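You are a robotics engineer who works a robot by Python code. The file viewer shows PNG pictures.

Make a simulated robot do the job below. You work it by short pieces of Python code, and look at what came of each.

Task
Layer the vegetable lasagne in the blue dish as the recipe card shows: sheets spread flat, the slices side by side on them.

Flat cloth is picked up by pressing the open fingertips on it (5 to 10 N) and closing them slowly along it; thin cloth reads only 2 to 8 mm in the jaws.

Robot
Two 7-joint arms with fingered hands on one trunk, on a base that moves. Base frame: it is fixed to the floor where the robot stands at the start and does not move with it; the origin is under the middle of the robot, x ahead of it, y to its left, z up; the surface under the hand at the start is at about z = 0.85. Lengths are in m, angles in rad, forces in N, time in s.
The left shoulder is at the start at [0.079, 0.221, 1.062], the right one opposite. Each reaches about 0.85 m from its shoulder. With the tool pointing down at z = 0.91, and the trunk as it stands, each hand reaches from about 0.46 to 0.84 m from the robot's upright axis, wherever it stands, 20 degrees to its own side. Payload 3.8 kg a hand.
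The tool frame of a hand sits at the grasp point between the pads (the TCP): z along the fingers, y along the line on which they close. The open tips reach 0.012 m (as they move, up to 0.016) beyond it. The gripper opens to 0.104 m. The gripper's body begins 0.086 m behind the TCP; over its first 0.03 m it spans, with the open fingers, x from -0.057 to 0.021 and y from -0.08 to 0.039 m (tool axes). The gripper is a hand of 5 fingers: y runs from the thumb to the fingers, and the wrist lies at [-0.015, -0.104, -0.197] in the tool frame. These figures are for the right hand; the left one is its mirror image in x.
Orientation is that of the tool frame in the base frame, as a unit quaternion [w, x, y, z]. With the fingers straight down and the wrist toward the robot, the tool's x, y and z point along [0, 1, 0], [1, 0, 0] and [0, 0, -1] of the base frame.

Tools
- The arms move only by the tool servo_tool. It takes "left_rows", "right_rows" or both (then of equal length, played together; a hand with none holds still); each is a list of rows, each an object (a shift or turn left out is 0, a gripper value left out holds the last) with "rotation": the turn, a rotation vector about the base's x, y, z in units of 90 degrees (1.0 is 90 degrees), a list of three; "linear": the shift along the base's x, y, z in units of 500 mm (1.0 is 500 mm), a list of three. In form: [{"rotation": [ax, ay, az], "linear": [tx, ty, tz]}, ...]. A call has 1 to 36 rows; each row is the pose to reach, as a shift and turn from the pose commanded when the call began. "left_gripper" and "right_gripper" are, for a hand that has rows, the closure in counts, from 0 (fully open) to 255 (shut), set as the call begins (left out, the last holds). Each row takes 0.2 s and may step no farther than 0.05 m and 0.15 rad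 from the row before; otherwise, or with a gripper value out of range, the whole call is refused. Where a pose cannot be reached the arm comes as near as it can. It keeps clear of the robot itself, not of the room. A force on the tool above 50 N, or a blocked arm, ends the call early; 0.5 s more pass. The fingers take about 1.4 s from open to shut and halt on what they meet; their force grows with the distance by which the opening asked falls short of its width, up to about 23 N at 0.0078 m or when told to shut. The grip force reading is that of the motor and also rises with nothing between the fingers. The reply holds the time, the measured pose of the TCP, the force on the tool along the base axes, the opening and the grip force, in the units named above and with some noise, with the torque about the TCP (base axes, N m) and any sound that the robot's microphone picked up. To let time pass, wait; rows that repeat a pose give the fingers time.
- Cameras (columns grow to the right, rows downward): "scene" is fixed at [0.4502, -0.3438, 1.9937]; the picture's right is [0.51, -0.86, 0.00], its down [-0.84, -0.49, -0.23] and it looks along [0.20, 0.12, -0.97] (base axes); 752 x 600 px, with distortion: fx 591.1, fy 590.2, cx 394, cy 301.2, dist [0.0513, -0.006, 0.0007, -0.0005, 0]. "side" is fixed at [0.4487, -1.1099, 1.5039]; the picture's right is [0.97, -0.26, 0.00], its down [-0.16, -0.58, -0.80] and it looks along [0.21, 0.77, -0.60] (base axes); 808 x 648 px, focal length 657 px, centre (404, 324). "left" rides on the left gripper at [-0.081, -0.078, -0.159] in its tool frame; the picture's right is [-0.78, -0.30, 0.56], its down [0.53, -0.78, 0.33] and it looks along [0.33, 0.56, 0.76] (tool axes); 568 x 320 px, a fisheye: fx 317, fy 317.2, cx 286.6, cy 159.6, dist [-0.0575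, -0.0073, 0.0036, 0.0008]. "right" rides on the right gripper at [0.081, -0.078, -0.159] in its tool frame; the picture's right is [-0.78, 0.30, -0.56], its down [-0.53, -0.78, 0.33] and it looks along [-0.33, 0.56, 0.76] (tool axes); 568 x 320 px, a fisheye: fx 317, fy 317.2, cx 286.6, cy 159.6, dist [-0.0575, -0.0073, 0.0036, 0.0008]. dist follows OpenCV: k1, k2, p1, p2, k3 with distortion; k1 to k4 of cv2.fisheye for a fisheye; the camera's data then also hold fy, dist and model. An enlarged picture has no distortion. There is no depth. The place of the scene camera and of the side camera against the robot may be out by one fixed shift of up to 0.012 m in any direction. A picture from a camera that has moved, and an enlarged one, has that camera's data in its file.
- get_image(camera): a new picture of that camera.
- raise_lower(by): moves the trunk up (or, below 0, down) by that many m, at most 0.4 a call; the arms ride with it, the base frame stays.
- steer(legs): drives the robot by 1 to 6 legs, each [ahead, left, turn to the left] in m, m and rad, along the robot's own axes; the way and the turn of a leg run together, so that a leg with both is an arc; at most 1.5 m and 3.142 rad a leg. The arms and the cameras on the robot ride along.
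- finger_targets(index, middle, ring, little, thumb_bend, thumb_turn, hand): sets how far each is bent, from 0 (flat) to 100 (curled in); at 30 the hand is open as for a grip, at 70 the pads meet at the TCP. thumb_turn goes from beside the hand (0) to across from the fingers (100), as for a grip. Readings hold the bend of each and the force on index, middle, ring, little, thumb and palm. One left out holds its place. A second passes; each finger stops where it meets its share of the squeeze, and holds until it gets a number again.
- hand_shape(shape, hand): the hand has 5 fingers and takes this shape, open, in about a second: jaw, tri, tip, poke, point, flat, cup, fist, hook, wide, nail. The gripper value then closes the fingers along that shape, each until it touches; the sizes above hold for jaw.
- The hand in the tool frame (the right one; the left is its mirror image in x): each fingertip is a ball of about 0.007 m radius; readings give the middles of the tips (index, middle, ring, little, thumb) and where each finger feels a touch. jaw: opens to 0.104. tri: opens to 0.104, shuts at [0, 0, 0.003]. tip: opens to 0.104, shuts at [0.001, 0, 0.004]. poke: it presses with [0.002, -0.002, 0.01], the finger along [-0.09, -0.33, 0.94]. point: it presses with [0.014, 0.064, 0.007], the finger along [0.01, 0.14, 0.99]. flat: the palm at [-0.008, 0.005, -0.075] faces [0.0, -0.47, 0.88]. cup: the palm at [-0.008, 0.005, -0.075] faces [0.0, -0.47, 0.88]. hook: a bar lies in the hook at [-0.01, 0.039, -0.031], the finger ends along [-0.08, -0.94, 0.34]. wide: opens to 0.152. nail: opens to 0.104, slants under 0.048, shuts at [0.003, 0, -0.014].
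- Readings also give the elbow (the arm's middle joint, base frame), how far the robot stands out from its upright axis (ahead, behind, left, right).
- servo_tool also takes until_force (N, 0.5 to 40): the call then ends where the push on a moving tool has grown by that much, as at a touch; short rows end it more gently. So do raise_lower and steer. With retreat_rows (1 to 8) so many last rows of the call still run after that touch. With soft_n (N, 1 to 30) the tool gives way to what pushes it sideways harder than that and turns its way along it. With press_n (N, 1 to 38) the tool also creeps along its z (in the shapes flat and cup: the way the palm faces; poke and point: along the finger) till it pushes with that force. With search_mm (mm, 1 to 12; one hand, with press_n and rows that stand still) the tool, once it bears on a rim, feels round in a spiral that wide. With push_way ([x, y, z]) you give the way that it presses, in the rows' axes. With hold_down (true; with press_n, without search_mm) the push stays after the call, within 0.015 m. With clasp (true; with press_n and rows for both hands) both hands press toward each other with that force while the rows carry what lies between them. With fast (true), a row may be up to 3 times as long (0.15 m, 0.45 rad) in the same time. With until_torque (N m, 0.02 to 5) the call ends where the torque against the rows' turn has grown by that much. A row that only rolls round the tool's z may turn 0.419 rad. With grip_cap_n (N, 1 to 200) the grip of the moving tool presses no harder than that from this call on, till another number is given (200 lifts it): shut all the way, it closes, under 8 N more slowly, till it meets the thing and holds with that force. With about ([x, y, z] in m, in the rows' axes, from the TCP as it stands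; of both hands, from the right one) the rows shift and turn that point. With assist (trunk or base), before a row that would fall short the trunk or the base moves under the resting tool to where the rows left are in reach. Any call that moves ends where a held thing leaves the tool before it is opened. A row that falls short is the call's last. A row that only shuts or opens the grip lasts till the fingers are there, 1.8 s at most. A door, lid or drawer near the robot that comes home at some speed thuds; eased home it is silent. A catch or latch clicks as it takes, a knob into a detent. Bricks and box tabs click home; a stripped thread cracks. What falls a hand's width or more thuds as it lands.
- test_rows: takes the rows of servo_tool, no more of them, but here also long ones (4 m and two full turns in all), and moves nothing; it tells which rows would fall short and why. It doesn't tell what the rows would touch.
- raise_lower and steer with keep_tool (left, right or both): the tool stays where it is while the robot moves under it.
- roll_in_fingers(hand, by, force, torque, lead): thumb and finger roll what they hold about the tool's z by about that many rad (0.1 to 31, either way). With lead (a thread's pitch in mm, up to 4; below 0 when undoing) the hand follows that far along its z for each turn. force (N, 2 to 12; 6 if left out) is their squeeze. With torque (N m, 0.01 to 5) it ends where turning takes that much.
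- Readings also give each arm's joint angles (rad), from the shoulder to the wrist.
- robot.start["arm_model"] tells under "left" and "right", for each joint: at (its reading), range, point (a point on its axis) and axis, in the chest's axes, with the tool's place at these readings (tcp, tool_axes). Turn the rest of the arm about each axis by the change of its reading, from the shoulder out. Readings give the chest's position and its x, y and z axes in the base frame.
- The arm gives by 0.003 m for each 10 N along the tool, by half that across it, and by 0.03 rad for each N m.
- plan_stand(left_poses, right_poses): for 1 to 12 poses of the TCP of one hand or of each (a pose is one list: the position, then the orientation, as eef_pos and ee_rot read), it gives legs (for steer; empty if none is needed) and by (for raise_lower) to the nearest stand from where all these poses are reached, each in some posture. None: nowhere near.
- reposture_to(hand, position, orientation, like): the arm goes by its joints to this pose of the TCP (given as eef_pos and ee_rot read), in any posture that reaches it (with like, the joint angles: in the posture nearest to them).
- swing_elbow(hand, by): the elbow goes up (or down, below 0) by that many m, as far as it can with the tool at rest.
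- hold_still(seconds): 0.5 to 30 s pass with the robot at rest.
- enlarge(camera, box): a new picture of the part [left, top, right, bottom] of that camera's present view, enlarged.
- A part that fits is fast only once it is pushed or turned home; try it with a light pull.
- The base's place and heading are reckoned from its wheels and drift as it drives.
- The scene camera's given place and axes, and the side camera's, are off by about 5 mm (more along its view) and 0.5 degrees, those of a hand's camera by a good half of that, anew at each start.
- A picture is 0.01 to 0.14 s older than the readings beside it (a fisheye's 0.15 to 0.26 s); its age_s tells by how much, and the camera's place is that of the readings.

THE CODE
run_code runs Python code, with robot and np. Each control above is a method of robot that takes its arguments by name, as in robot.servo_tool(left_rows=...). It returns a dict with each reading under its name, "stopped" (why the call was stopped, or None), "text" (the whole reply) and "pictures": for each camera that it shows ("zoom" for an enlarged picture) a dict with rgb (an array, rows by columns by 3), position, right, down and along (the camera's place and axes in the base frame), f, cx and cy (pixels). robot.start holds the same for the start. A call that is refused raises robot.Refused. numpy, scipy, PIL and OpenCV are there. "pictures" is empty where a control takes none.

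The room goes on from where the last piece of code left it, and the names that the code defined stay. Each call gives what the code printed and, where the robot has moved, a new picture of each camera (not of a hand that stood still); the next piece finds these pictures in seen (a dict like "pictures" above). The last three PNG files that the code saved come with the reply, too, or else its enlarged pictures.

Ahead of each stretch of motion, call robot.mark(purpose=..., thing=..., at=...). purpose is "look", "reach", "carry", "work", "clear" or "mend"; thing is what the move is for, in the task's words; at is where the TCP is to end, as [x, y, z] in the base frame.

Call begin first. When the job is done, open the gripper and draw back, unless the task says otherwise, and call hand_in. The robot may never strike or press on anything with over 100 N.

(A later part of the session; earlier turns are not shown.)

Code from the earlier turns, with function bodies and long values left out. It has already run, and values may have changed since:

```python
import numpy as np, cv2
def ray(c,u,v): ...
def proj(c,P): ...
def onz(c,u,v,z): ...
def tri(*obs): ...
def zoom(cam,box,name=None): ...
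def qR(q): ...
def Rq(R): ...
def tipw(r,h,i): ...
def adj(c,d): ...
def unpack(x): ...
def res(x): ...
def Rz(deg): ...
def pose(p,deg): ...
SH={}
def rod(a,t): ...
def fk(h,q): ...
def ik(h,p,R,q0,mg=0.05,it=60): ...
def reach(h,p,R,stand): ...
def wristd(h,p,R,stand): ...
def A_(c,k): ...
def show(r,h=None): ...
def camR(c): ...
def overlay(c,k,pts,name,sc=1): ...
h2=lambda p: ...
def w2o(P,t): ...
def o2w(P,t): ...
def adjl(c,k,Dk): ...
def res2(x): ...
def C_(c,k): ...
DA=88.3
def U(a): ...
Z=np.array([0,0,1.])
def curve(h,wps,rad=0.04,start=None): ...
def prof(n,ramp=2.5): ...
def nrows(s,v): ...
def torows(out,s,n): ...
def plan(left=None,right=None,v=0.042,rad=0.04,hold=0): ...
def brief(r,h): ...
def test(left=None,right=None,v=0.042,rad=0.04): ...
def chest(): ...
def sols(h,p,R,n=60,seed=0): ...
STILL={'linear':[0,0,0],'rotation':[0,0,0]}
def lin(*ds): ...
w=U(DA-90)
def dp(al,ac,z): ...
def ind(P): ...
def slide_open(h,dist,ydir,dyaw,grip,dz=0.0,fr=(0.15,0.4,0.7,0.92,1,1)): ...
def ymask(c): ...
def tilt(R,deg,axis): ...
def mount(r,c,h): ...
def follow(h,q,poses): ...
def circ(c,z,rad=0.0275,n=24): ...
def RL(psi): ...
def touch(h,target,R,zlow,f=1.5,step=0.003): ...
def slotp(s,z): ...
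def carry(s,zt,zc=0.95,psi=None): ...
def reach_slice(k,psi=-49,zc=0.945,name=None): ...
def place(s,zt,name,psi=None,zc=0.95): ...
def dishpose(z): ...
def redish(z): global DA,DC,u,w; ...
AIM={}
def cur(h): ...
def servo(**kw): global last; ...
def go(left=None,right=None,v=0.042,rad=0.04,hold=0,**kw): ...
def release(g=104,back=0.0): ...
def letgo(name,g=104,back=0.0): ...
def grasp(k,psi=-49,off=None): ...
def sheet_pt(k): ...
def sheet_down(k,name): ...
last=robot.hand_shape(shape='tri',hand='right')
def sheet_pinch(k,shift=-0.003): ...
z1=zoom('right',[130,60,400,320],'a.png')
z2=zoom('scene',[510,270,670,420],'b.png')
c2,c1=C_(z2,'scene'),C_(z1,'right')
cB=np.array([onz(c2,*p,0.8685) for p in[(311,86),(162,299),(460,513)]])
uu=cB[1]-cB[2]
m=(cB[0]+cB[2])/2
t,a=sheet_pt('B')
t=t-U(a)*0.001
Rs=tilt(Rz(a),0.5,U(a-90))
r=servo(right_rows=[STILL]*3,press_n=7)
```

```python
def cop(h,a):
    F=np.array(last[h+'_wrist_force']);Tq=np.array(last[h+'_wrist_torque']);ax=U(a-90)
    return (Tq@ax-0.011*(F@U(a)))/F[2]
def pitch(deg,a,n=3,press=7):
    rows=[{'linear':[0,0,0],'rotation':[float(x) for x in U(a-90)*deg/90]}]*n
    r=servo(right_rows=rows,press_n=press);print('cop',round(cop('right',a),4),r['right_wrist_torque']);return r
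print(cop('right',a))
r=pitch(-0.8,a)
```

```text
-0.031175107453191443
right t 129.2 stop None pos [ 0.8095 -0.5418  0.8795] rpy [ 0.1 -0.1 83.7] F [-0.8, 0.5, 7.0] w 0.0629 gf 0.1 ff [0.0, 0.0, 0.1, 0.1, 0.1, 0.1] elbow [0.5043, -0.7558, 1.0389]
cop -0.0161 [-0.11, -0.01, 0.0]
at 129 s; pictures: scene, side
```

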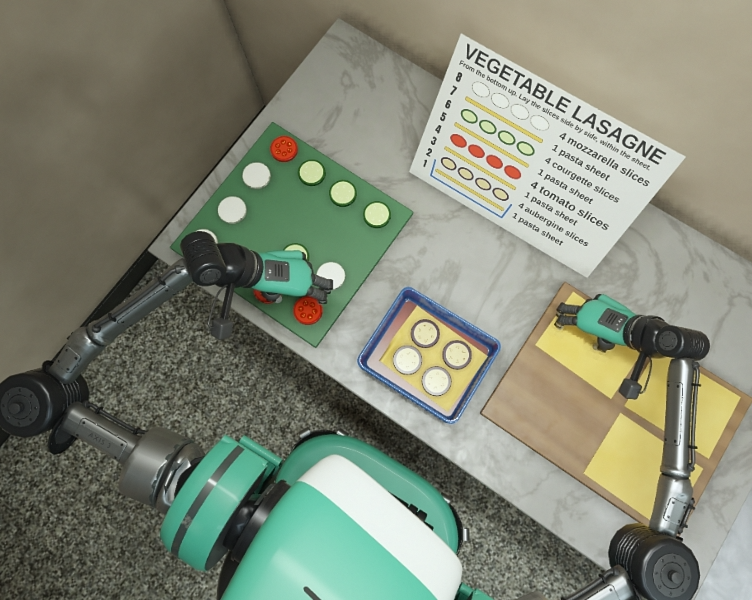

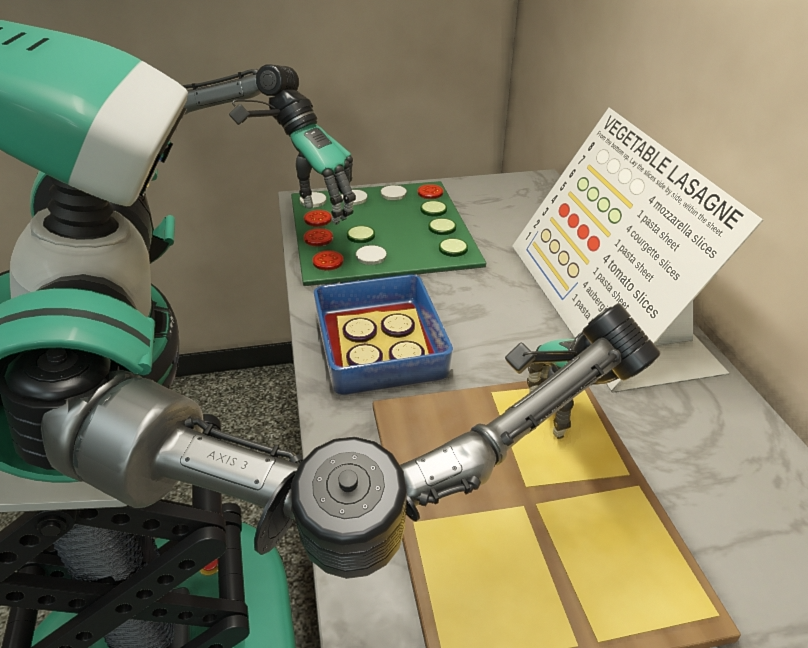

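```python
r=pitch(-0.7,a,n=2)
r=servo(right_rows=[STILL]*3,press_n=7,right_gripper=160,grip_cap_n=20);print(r['right_fingertips'],cop('right',a))
z1=zoom('right',[130,60,400,320],'a.png')
```

```text
right t 130.1 stop None pos [ 0.8087 -0.5412  0.8787] rpy [-0.1 -0.  83.6] F [0.8, -0.3, 6.6] w 0.0602 gf 0.1 ff [0.0, 0.0, 0.1, 0.1, 0.0, 0.1] elbow [0.5039, -0.7549, 1.0376]
cop 0.0429 [0.27, -0.11, 0.02]
right t 131.4 stop stopped in row 3 (right hand): the held thing left the tool; the commanded pose is now the measured one pos [ 0.8085 -0.5411  0.8787] rpy [ 0.1  0.  83.7] F [0.0, -0.6, 3.8] w 0.0361 gf 0.2 ff [0.0, 0.0, 0.0, 0.0, 0.0, 0.1] elbow [0.5039, -0.7549, 1.0376]
[[0.0091, 0.0271, 0.0037], [-0.0093, 0.0261, 0.0042], [-0.0248, -0.0072, -0.0564], [-0.0364, -0.0078, -0.0622], [-0.0004, -0.0246, 0.0027]] 0.008986439507670066
at 132 s; pictures: scene, right, side, a.png
```

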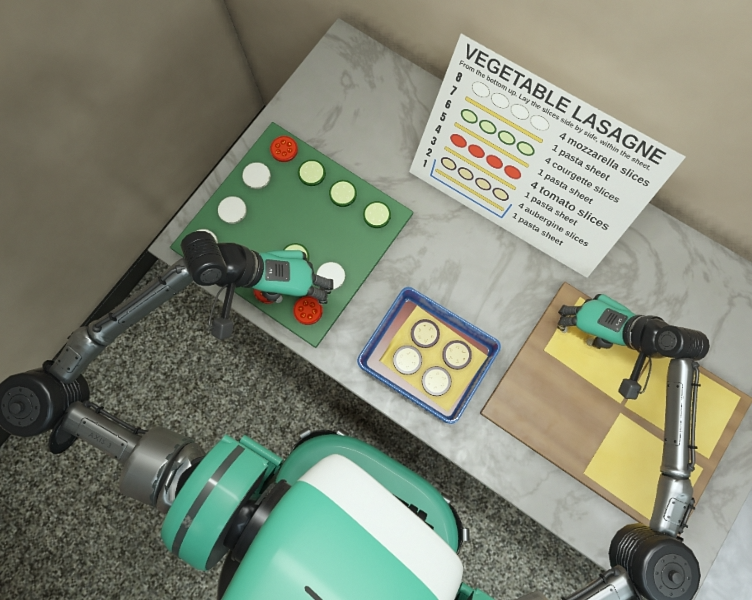

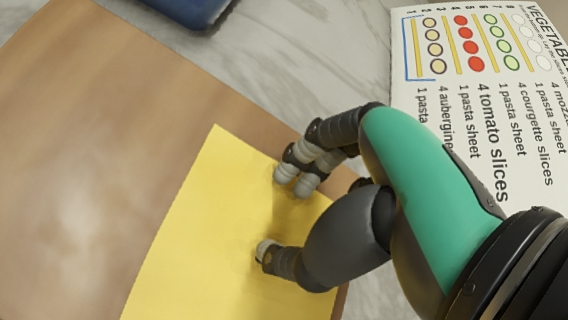

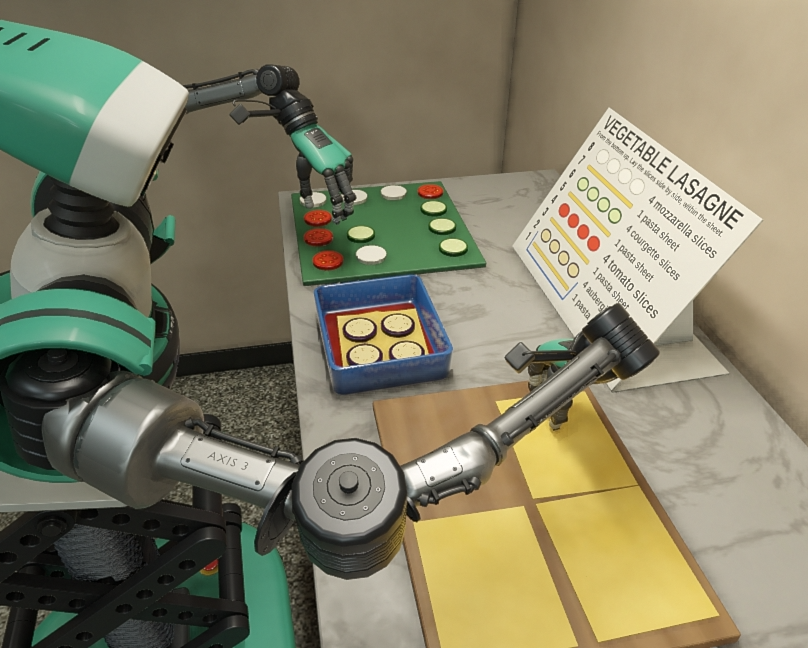

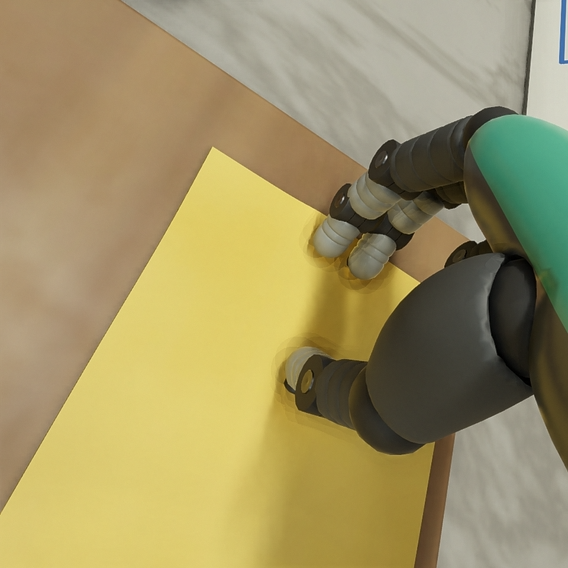

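```python
r=pitch(0.15,a,n=3,press=9.5);print(r['right_fingertips'])
```

```text
right t 132.8 stop None pos [ 0.8089 -0.5412  0.8791] rpy [-0.2 -0.4 83.7] F [1.3, -0.1, 9.4] w 0.0403 gf 0.0 ff [0.1, 0.0, 0.0, 0.0, 0.0, 0.0] elbow [0.5014, -0.7539, 1.0361]
cop 0.0153 [0.15, 0.04, 0.0]
[[0.0084, 0.0267, 0.0045], [-0.0093, 0.0261, 0.0042], [-0.0245, -0.0066, -0.0554], [-0.0364, -0.0078, -0.0622], [0.0006, -0.0291, 0.0026]]
at 133 s; pictures: scene, side
```

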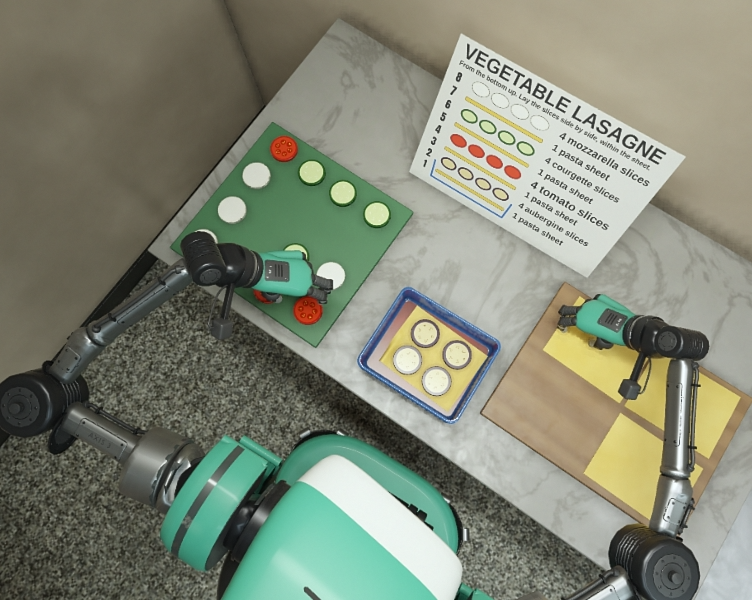

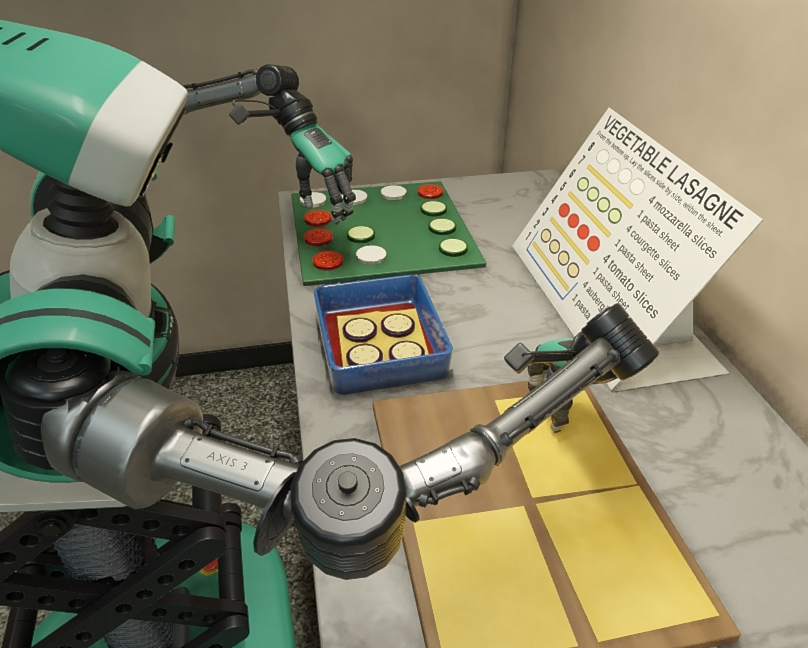

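```python
r=pitch(0.4,a,n=2,press=9.5)
if abs(cop('right',a)+0.003)<0.014:
    r=servo(right_rows=[STILL]*3,press_n=9.5,right_gripper=205,grip_cap_n=20);print(r['right_fingertips'],cop('right',a))
z1=zoom('right',[130,60,400,320],'a.png')
```

```text
right t 133.6 stop None pos [ 0.8092 -0.5428  0.8781] rpy [-0.3 -0.4 83.7] F [0.4, -0.2, 8.8] w 0.0392 gf 0.1 ff [0.0, 0.0, 0.0, 0.0, 0.0, 0.0] elbow [0.5047, -0.7552, 1.0355]
cop -0.0211 [-0.19, -0.01, -0.04]
at 134 s; pictures: scene, side, a.png
```

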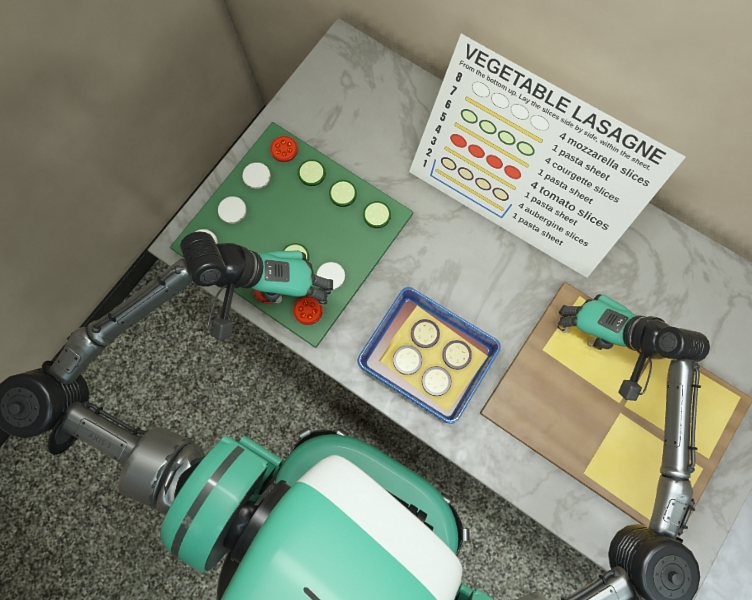

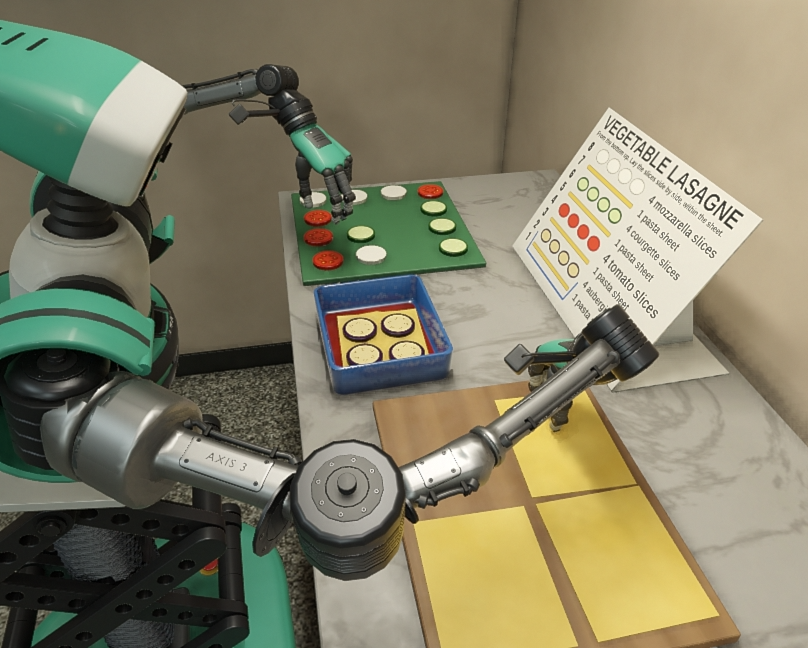

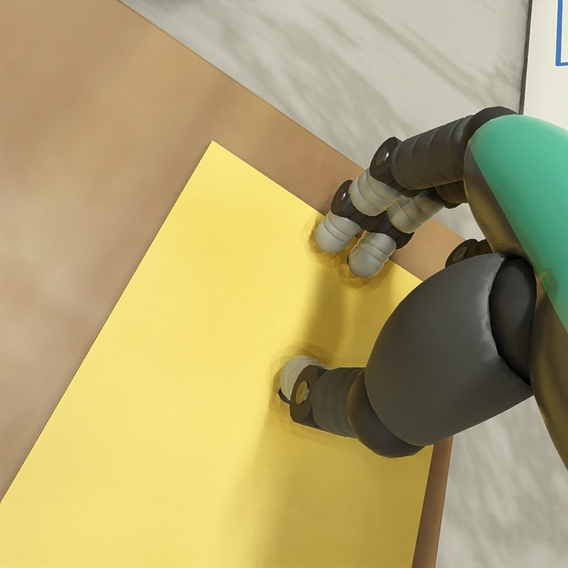

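```python
r=pitch(-0.2,a,n=1,press=9.5)
r=servo(right_rows=[STILL]*4,press_n=9.5,right_gripper=255,grip_cap_n=7.8);print(r['right_fingertips'],cop('right',a))
z1=zoom('right',[130,60,400,320],'a.png')
```

```text
right t 133.9 stop None pos [ 0.8094 -0.5428  0.878 ] rpy [-0.4 -0.3 83.7] F [0.4, -0.5, 8.9] w 0.0393 gf 0.0 ff [0.1, 0.1, 0.1, 0.0, 0.1, 0.0] elbow [0.5047, -0.7552, 1.0355]
cop -0.029 [-0.26, 0.04, -0.01]
right t 135.3 stop None pos [ 0.8089 -0.5423  0.8781] rpy [-0.2 -0.1 83.8] F [-0.1, 0.4, 8.5] w 0.0248 gf 0.0 ff [0.0, 0.1, 0.1, 0.0, 0.0, 0.0] elbow [0.5014, -0.7559, 1.0368]
[[0.008, 0.019, 0.0043], [-0.0088, 0.0085, 0.004], [-0.0245, -0.0066, -0.0554], [-0.0364, -0.0078, -0.0622], [-0.0003, -0.0275, 0.0037]] -0.02258344545564477
at 135 s; pictures: scene, right, side, a.png
```

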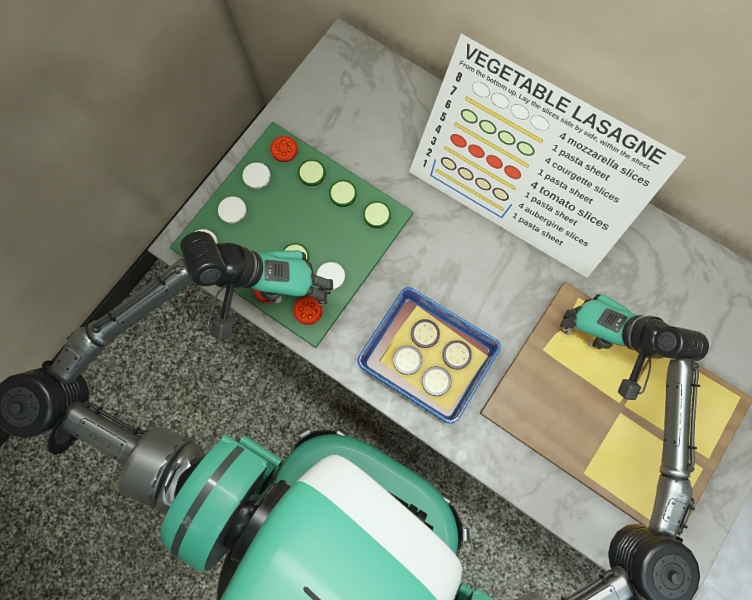

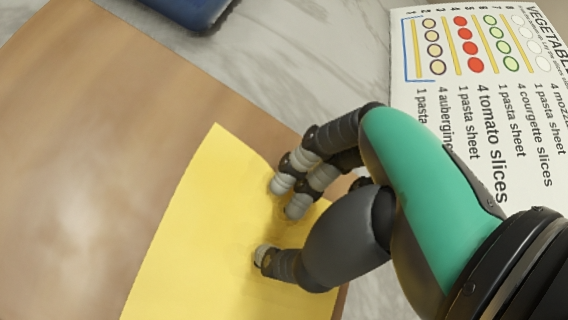

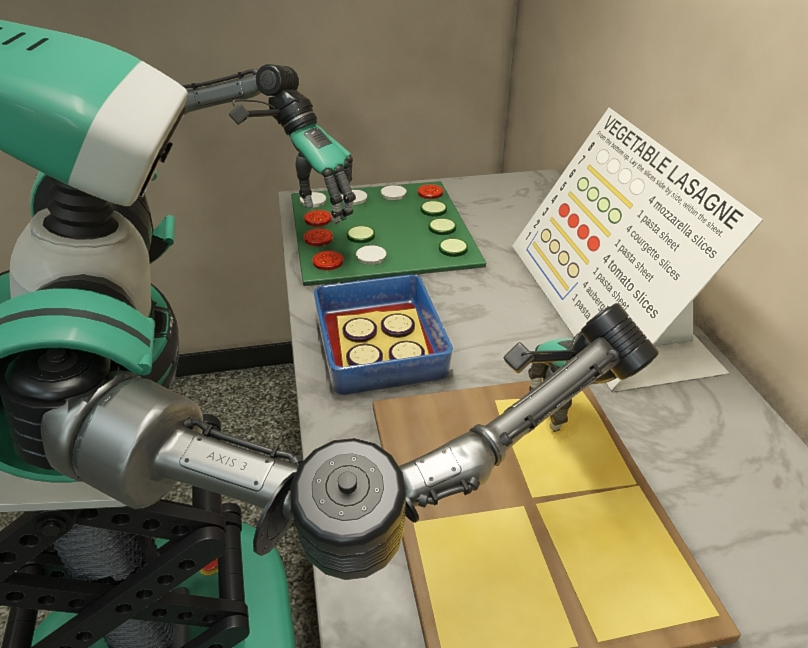

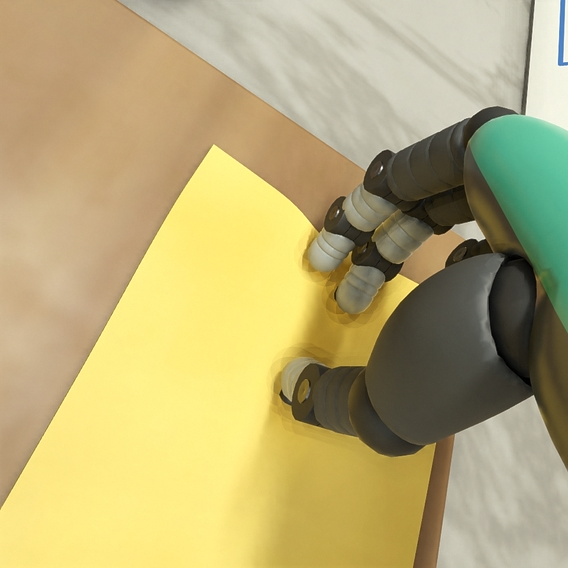

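```python
rows=[{'linear':[0,0,0],'rotation':[float(x) for x in U(a-90)*-0.25/90]}]*4
r=servo(right_rows=rows,press_n=8,right_gripper=255,grip_cap_n=12);print(r['right_fingertips'],cop('right',a))
z1=zoom('right',[130,60,400,320],'a.png');z3=zoom('side',[470,360,660,510],'c.png')
```

```text
right t 136.9 stop None pos [ 0.8086 -0.5391  0.8782] rpy [-0.3 -0.5 83.7] F [-1.4, 2.1, 8.6] w 0.0062 gf 12.2 ff [0.0, 0.0, 0.1, 0.0, 0.0, 0.0] elbow [0.5033, -0.7551, 1.0331]
[[0.0072, 0.0072, 0.0015], [-0.0099, -0.0018, 0.0034], [-0.0247, -0.0062, -0.064], [-0.0361, -0.0066, -0.0684], [0.0023, -0.0106, 0.0015]] -0.0037467414371531813
at 137 s; pictures: scene, right, side, a.png, c.png
```

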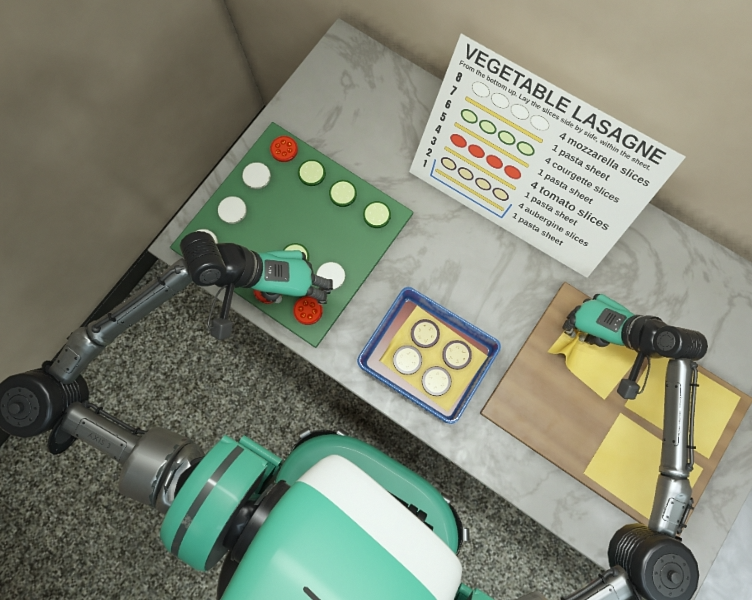

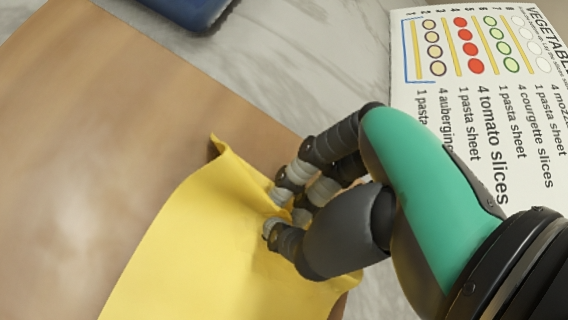

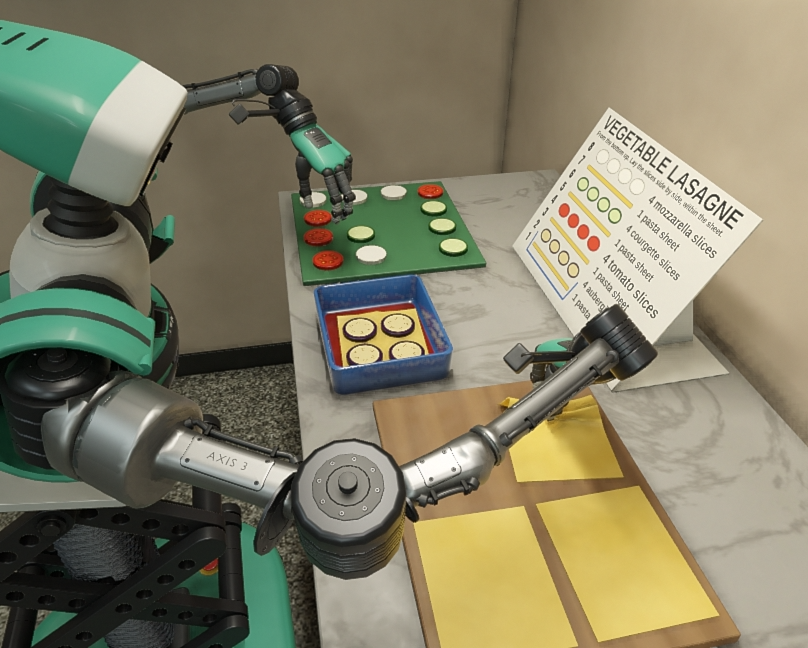

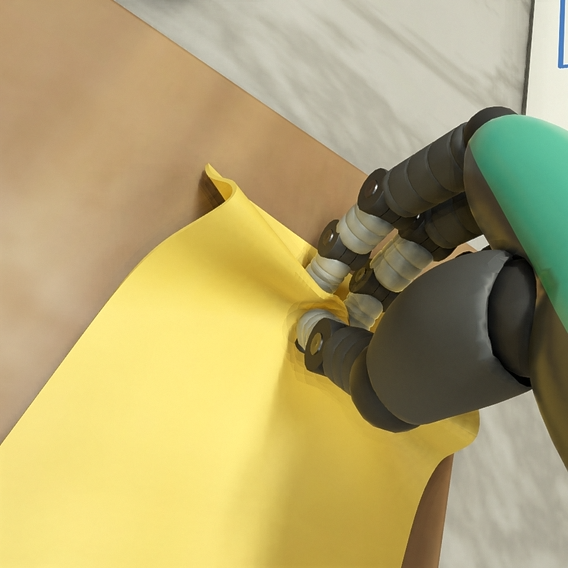

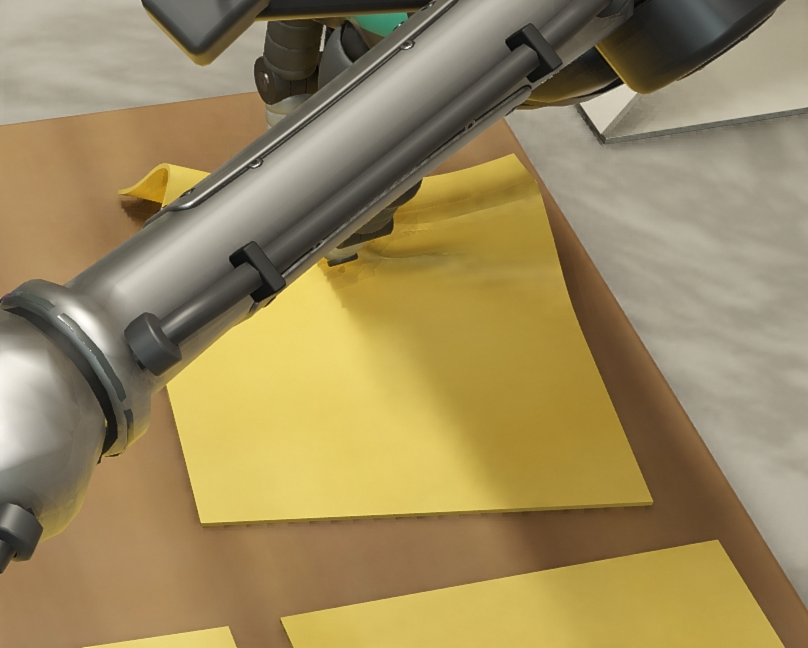

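```python
c3=C_(z3,'side');e1,e2=onz(c3,202,522,0.8685),onz(c3,652,503,0.8685);p,R=cur('right')
print(e1,e2,'mid rel',(e1+e2)/2-p,'yaw',np.degrees(np.arctan2(*(e2-e1)[[1,0]])))
robot.mark(purpose='carry',thing='the second pasta sheet',at=[float(x) for x in dp(0.02,0,0.88)])
wp=[(np.r_[p[:2]+[-0.005,0],0.995],Rz(a+4)),(dp(-0.165,0.012,1.0),Rz(DA+8)),(dp(-0.140,0.003,0.992),Rz(DA+8))]
r=go(right=wp,v=0.03,rad=0.04,hold=1,right_gripper=255,grip_cap_n=20);print(r['right_fingertips'])
z1=zoom('right',[100,60,400,320],'a.png');z2=zoom('scene',[420,320,560,450],'b.png');z3=zoom('side',[310,270,500,430],'c.png')
```

```text
[ 0.724  -0.6369  0.8685] [ 0.8519 -0.6631  0.8685] mid rel [-0.0206 -0.1109 -0.0097] yaw -11.555071331454139
right t 140.0 stop None pos [ 0.6265 -0.4618  0.9868] rpy [ 0.4  0.4 96.7] F [-0.7, 1.0, -0.7] w 0.0017 gf 19.8 ff [0.0, 0.0, 0.0, 0.1, 0.1, 0.0] elbow [0.4644, -0.8054, 1.0664]
[[0.0091, 0.0067, 0.0037], [-0.0093, -0.001, 0.0029], [-0.0246, -0.0033, -0.0649], [-0.0369, -0.0058, -0.0697], [0.0031, -0.0091, 0.0014]]
at 141 s; pictures: scene, right, side, a.png, b.png, c.png
```

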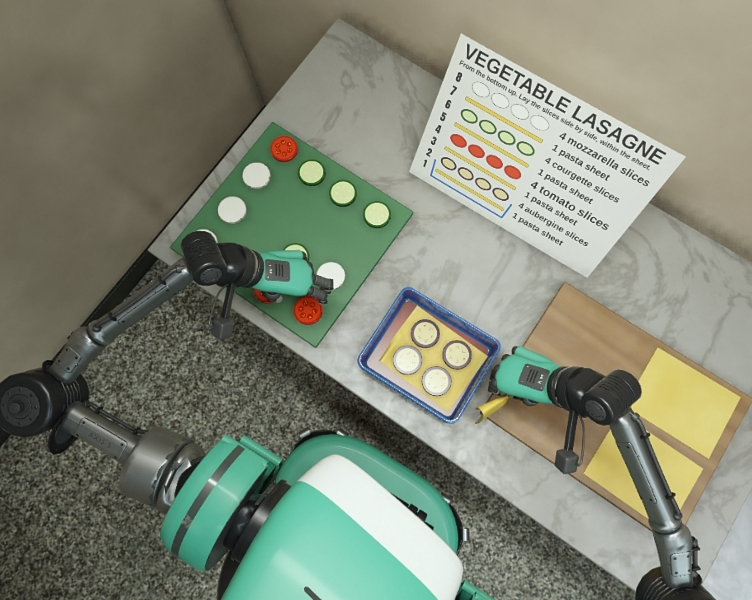

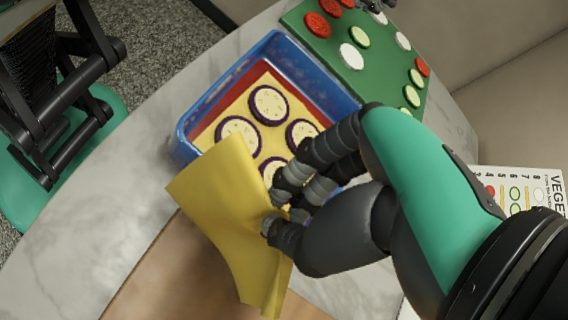

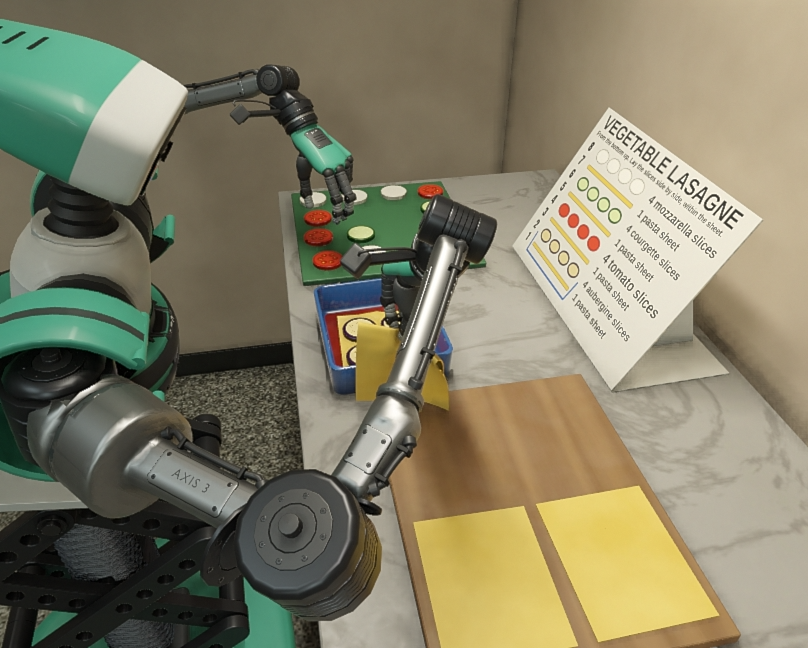

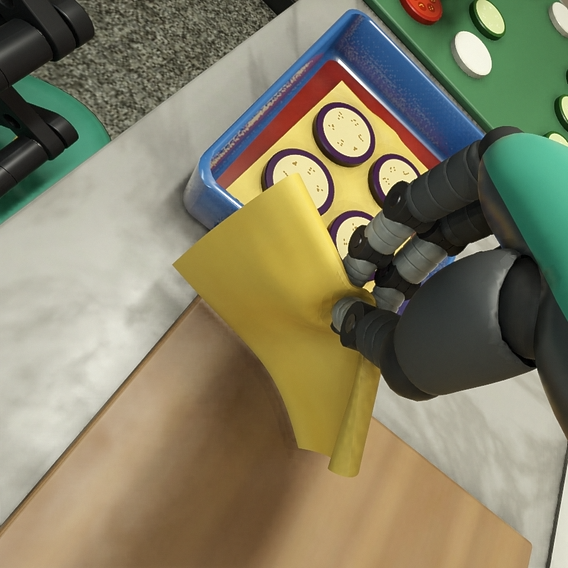

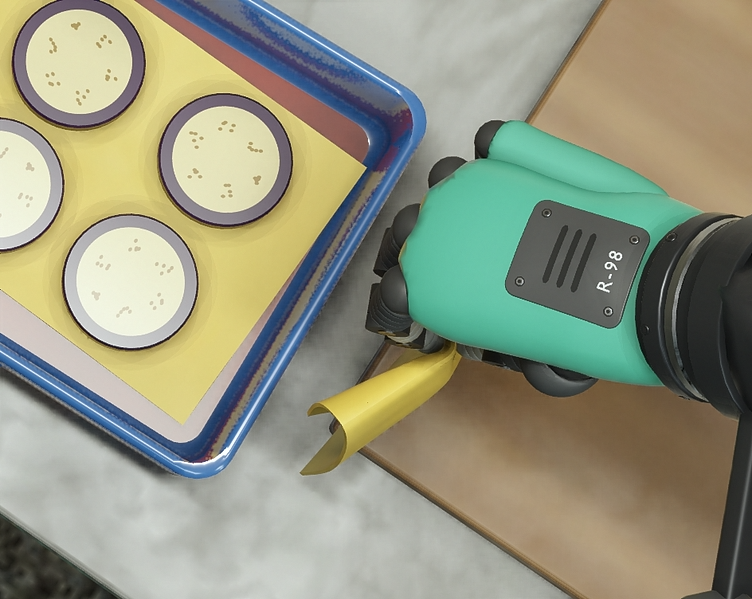

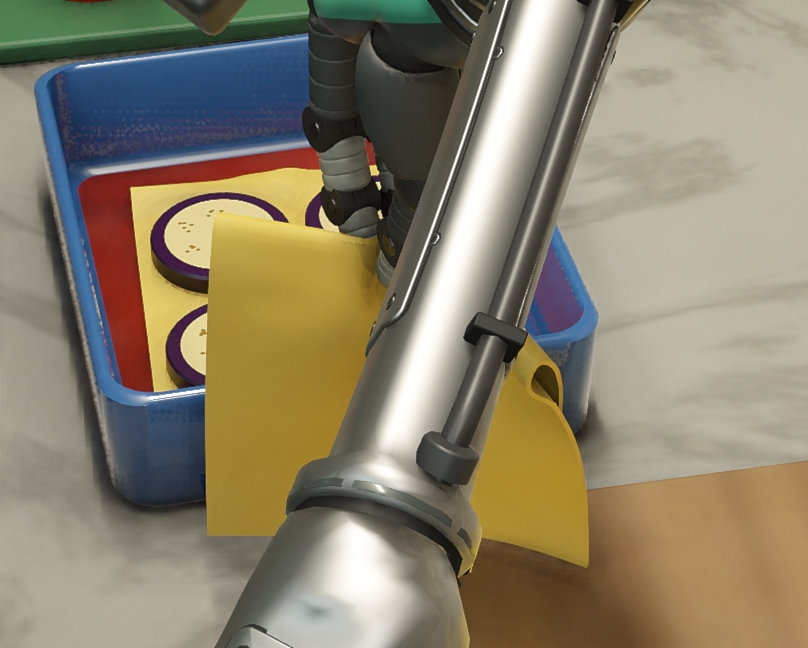

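```python
AIM.pop('right',None)
c1,c2,c3=C_(z1,'right'),C_(z2,'scene'),C_(z3,'side')
for nm,ob in dict(nb=[(c1,173,264),(c2,301,473),(c3,207,535)],fb=[(c1,299,448),(c3,588,567)],nt=[(c1,296,173),(c2,318,404),(c3,214,213)],ft=[(c1,345,474),(c3,543,365)]).items():
    P,e=tri(*ob);print(nm,ind(P),e)
print(ind(cur('right')[0]), 'from camera',ind(z1['position']-cur('right')[1].apply([0.081,-0.078,-0.159])))
```

```text
nb [-0.1352 -0.062   0.8678] [0.0021, 0.0013, 0.0011]
fb [-0.181   0.0601  0.8702] [0.0002, 0.0002]
nt [-0.1158 -0.0503  0.9892] [0.0013, 0.0011, 0.0007]
ft [-0.1981  0.0349  0.9764] [0.0014, 0.0014]
[-0.1434  0.0034  0.9868] from camera [-0.1413  0.0035  0.9877]
at 141 s; pictures: none, as the robot has not moved
```

```python
wp=[(dp(-0.100,0.002,0.968),Rz(DA+13)),(dp(-0.050,0.001,0.940),Rz(DA+12)),(dp(-0.005,0.001,0.910),Rz(DA+10)),(dp(0.023,0.001,0.888),Rz(DA+9))]
r=go(right=wp,v=0.016,rad=0.018)
z1=zoom('right',[70,50,400,320],'a.png');z2=zoom('scene',[340,270,520,440],'b.png');zc=zoom('left',[260,0,440,120],'c.png')
```

```text
right t 146.7 stop None pos [ 0.6302 -0.2937  0.8878] rpy [-0.1 -0.1 97.8] F [0.5, 0.6, -0.7] w 0.0016 gf 20.6 ff [0.0, 0.0, 0.0, 0.0, 0.1, 0.1] elbow [0.5355, -0.6978, 1.0353]
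at 147 s; pictures: scene, right, side, a.png, b.png, c.png
```

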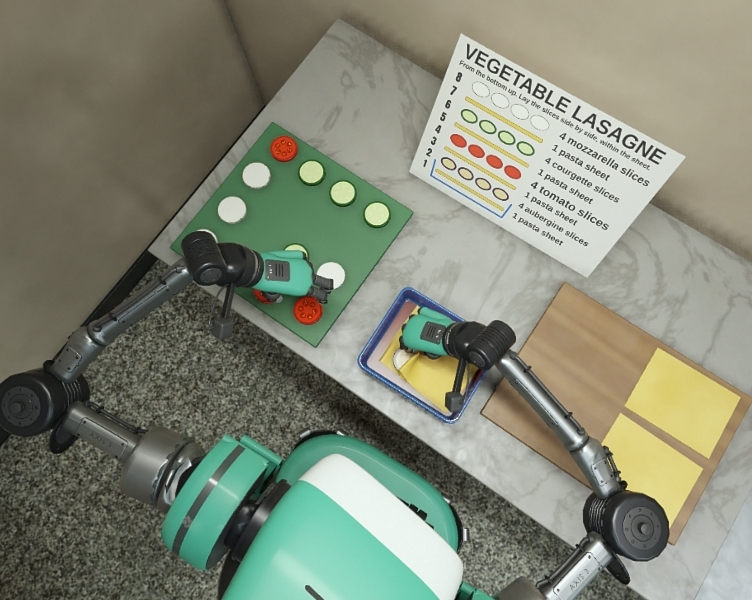

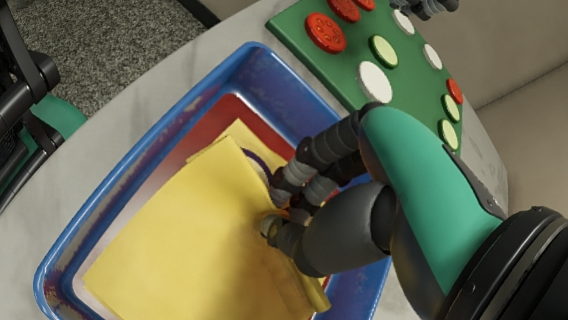

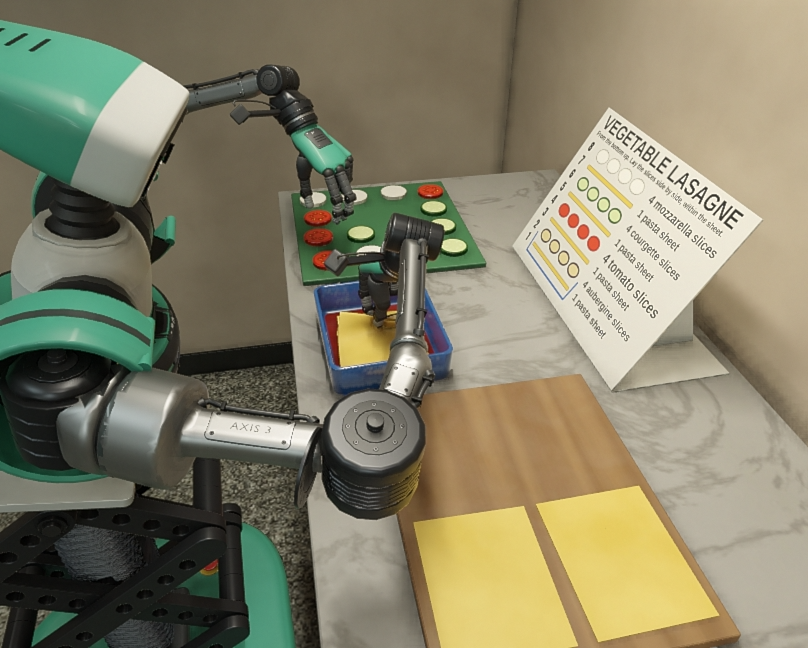

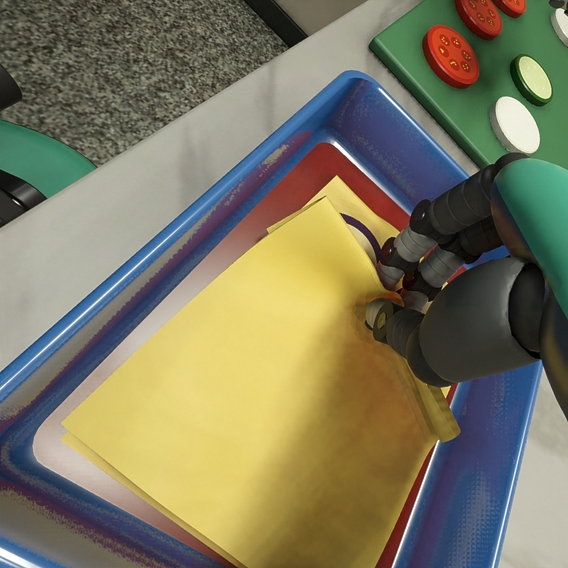

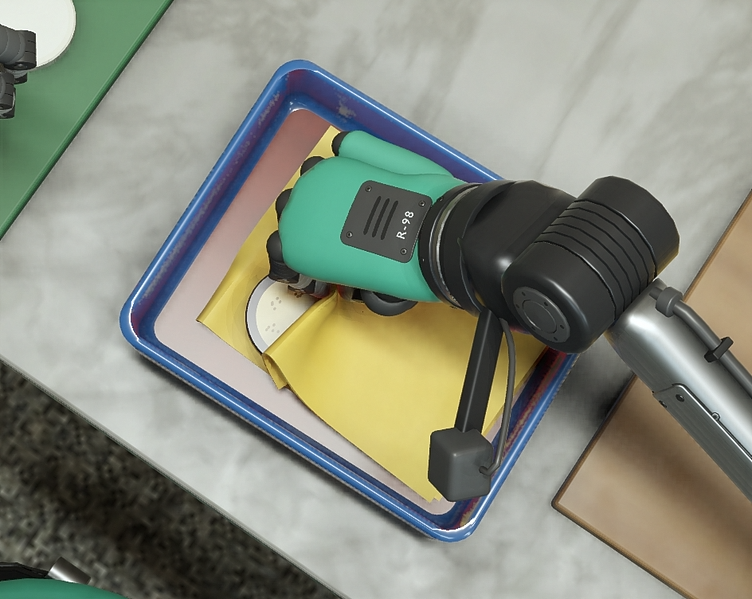

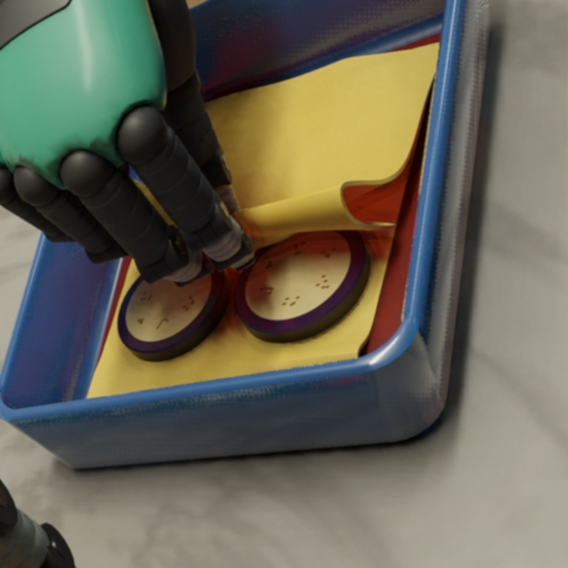

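```python
c1,c2,cl=C_(z1,'right'),C_(z2,'scene'),C_(zc,'left')
for zz in(0.862,0.868):print(zz,ind(onz(c1,61,424,zz)),ind(onz(c1,245,567,zz)),ind(onz(c1,378,567,zz)),ind(onz(cl,438,43,zz)))
print('short corner',ind(tri((cl,393,226),(c1,266,230))[0]),'top',ind(tri((cl,343,184),(c1,326,197))[0]))
za=zoom('right',[170,110,350,320],'a.png');zb=zoom('scene',[385,335,445,390],'b.png');z3=zoom('side',[320,290,450,380],'c.png')
```

```text
0.862 [-0.0782 -0.0732  0.862 ] [-0.0871  0.0092  0.862 ] [-0.0665  0.064   0.862 ] [-0.0812 -0.0722  0.862 ]
0.868 [-0.0779 -0.0731  0.868 ] [-0.0864  0.0067  0.868 ] [-0.0666  0.0597  0.868 ] [-0.0734 -0.0742  0.868 ]
short corner [ 0.0189 -0.0665  0.8698] top [ 0.0295 -0.0587  0.9068]
at 147 s; pictures: a.png, b.png, c.png
```

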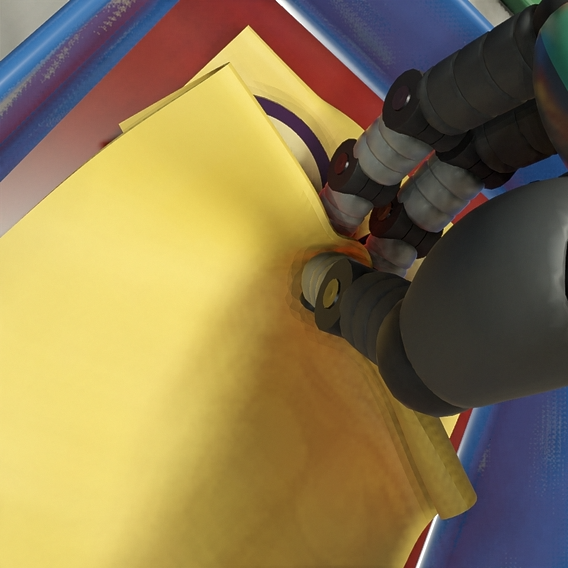

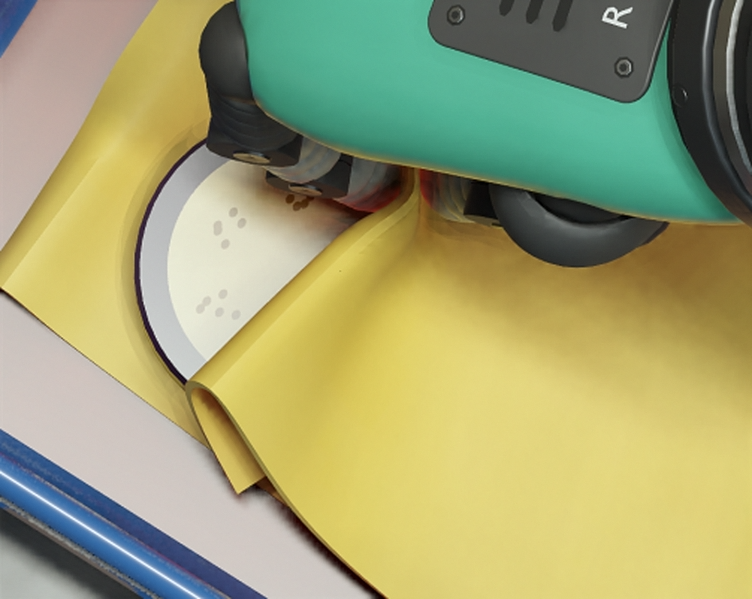

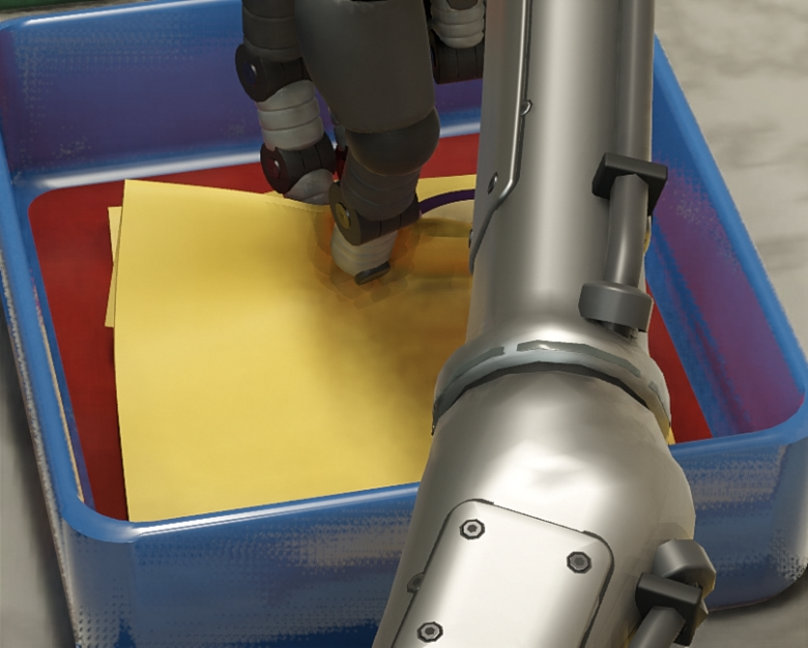

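```python
Rp=tilt(Rz(DA+9),32,w)
wp=[(dp(0.031,0.003,0.897),Rp)]
test(right=wp+[(dp(0.02,0.003,0.878),Rp)])
r=go(right=wp,v=0.035,hold=1)
z1=zoom('right',[100,50,400,320],'a.png');z2=zoom('scene',[360,290,490,410],'b.png');zc=zoom('left',[260,0,440,120],'c.png')
```

```text
every row is in reach
right fingertips at the last pose, as now bent (base frame): [[0.62, -0.291, 0.877], [0.639, -0.295, 0.875], [0.654, -0.332, 0.933], [0.666, -0.335, 0.937], [0.628, -0.304, 0.872]]
right t 148.8 stop None pos [ 0.6298 -0.2878  0.8957] rpy [ -5.6 -31.4  98.8] F [-0.8, 0.1, 0.2] w 0.0015 gf 19.3 ff [0.0, 0.0, 0.1, 0.0, 0.1, 0.0] elbow [0.4849, -0.7526, 0.9584]
at 149 s; pictures: scene, right, side, a.png, b.png, c.png
```

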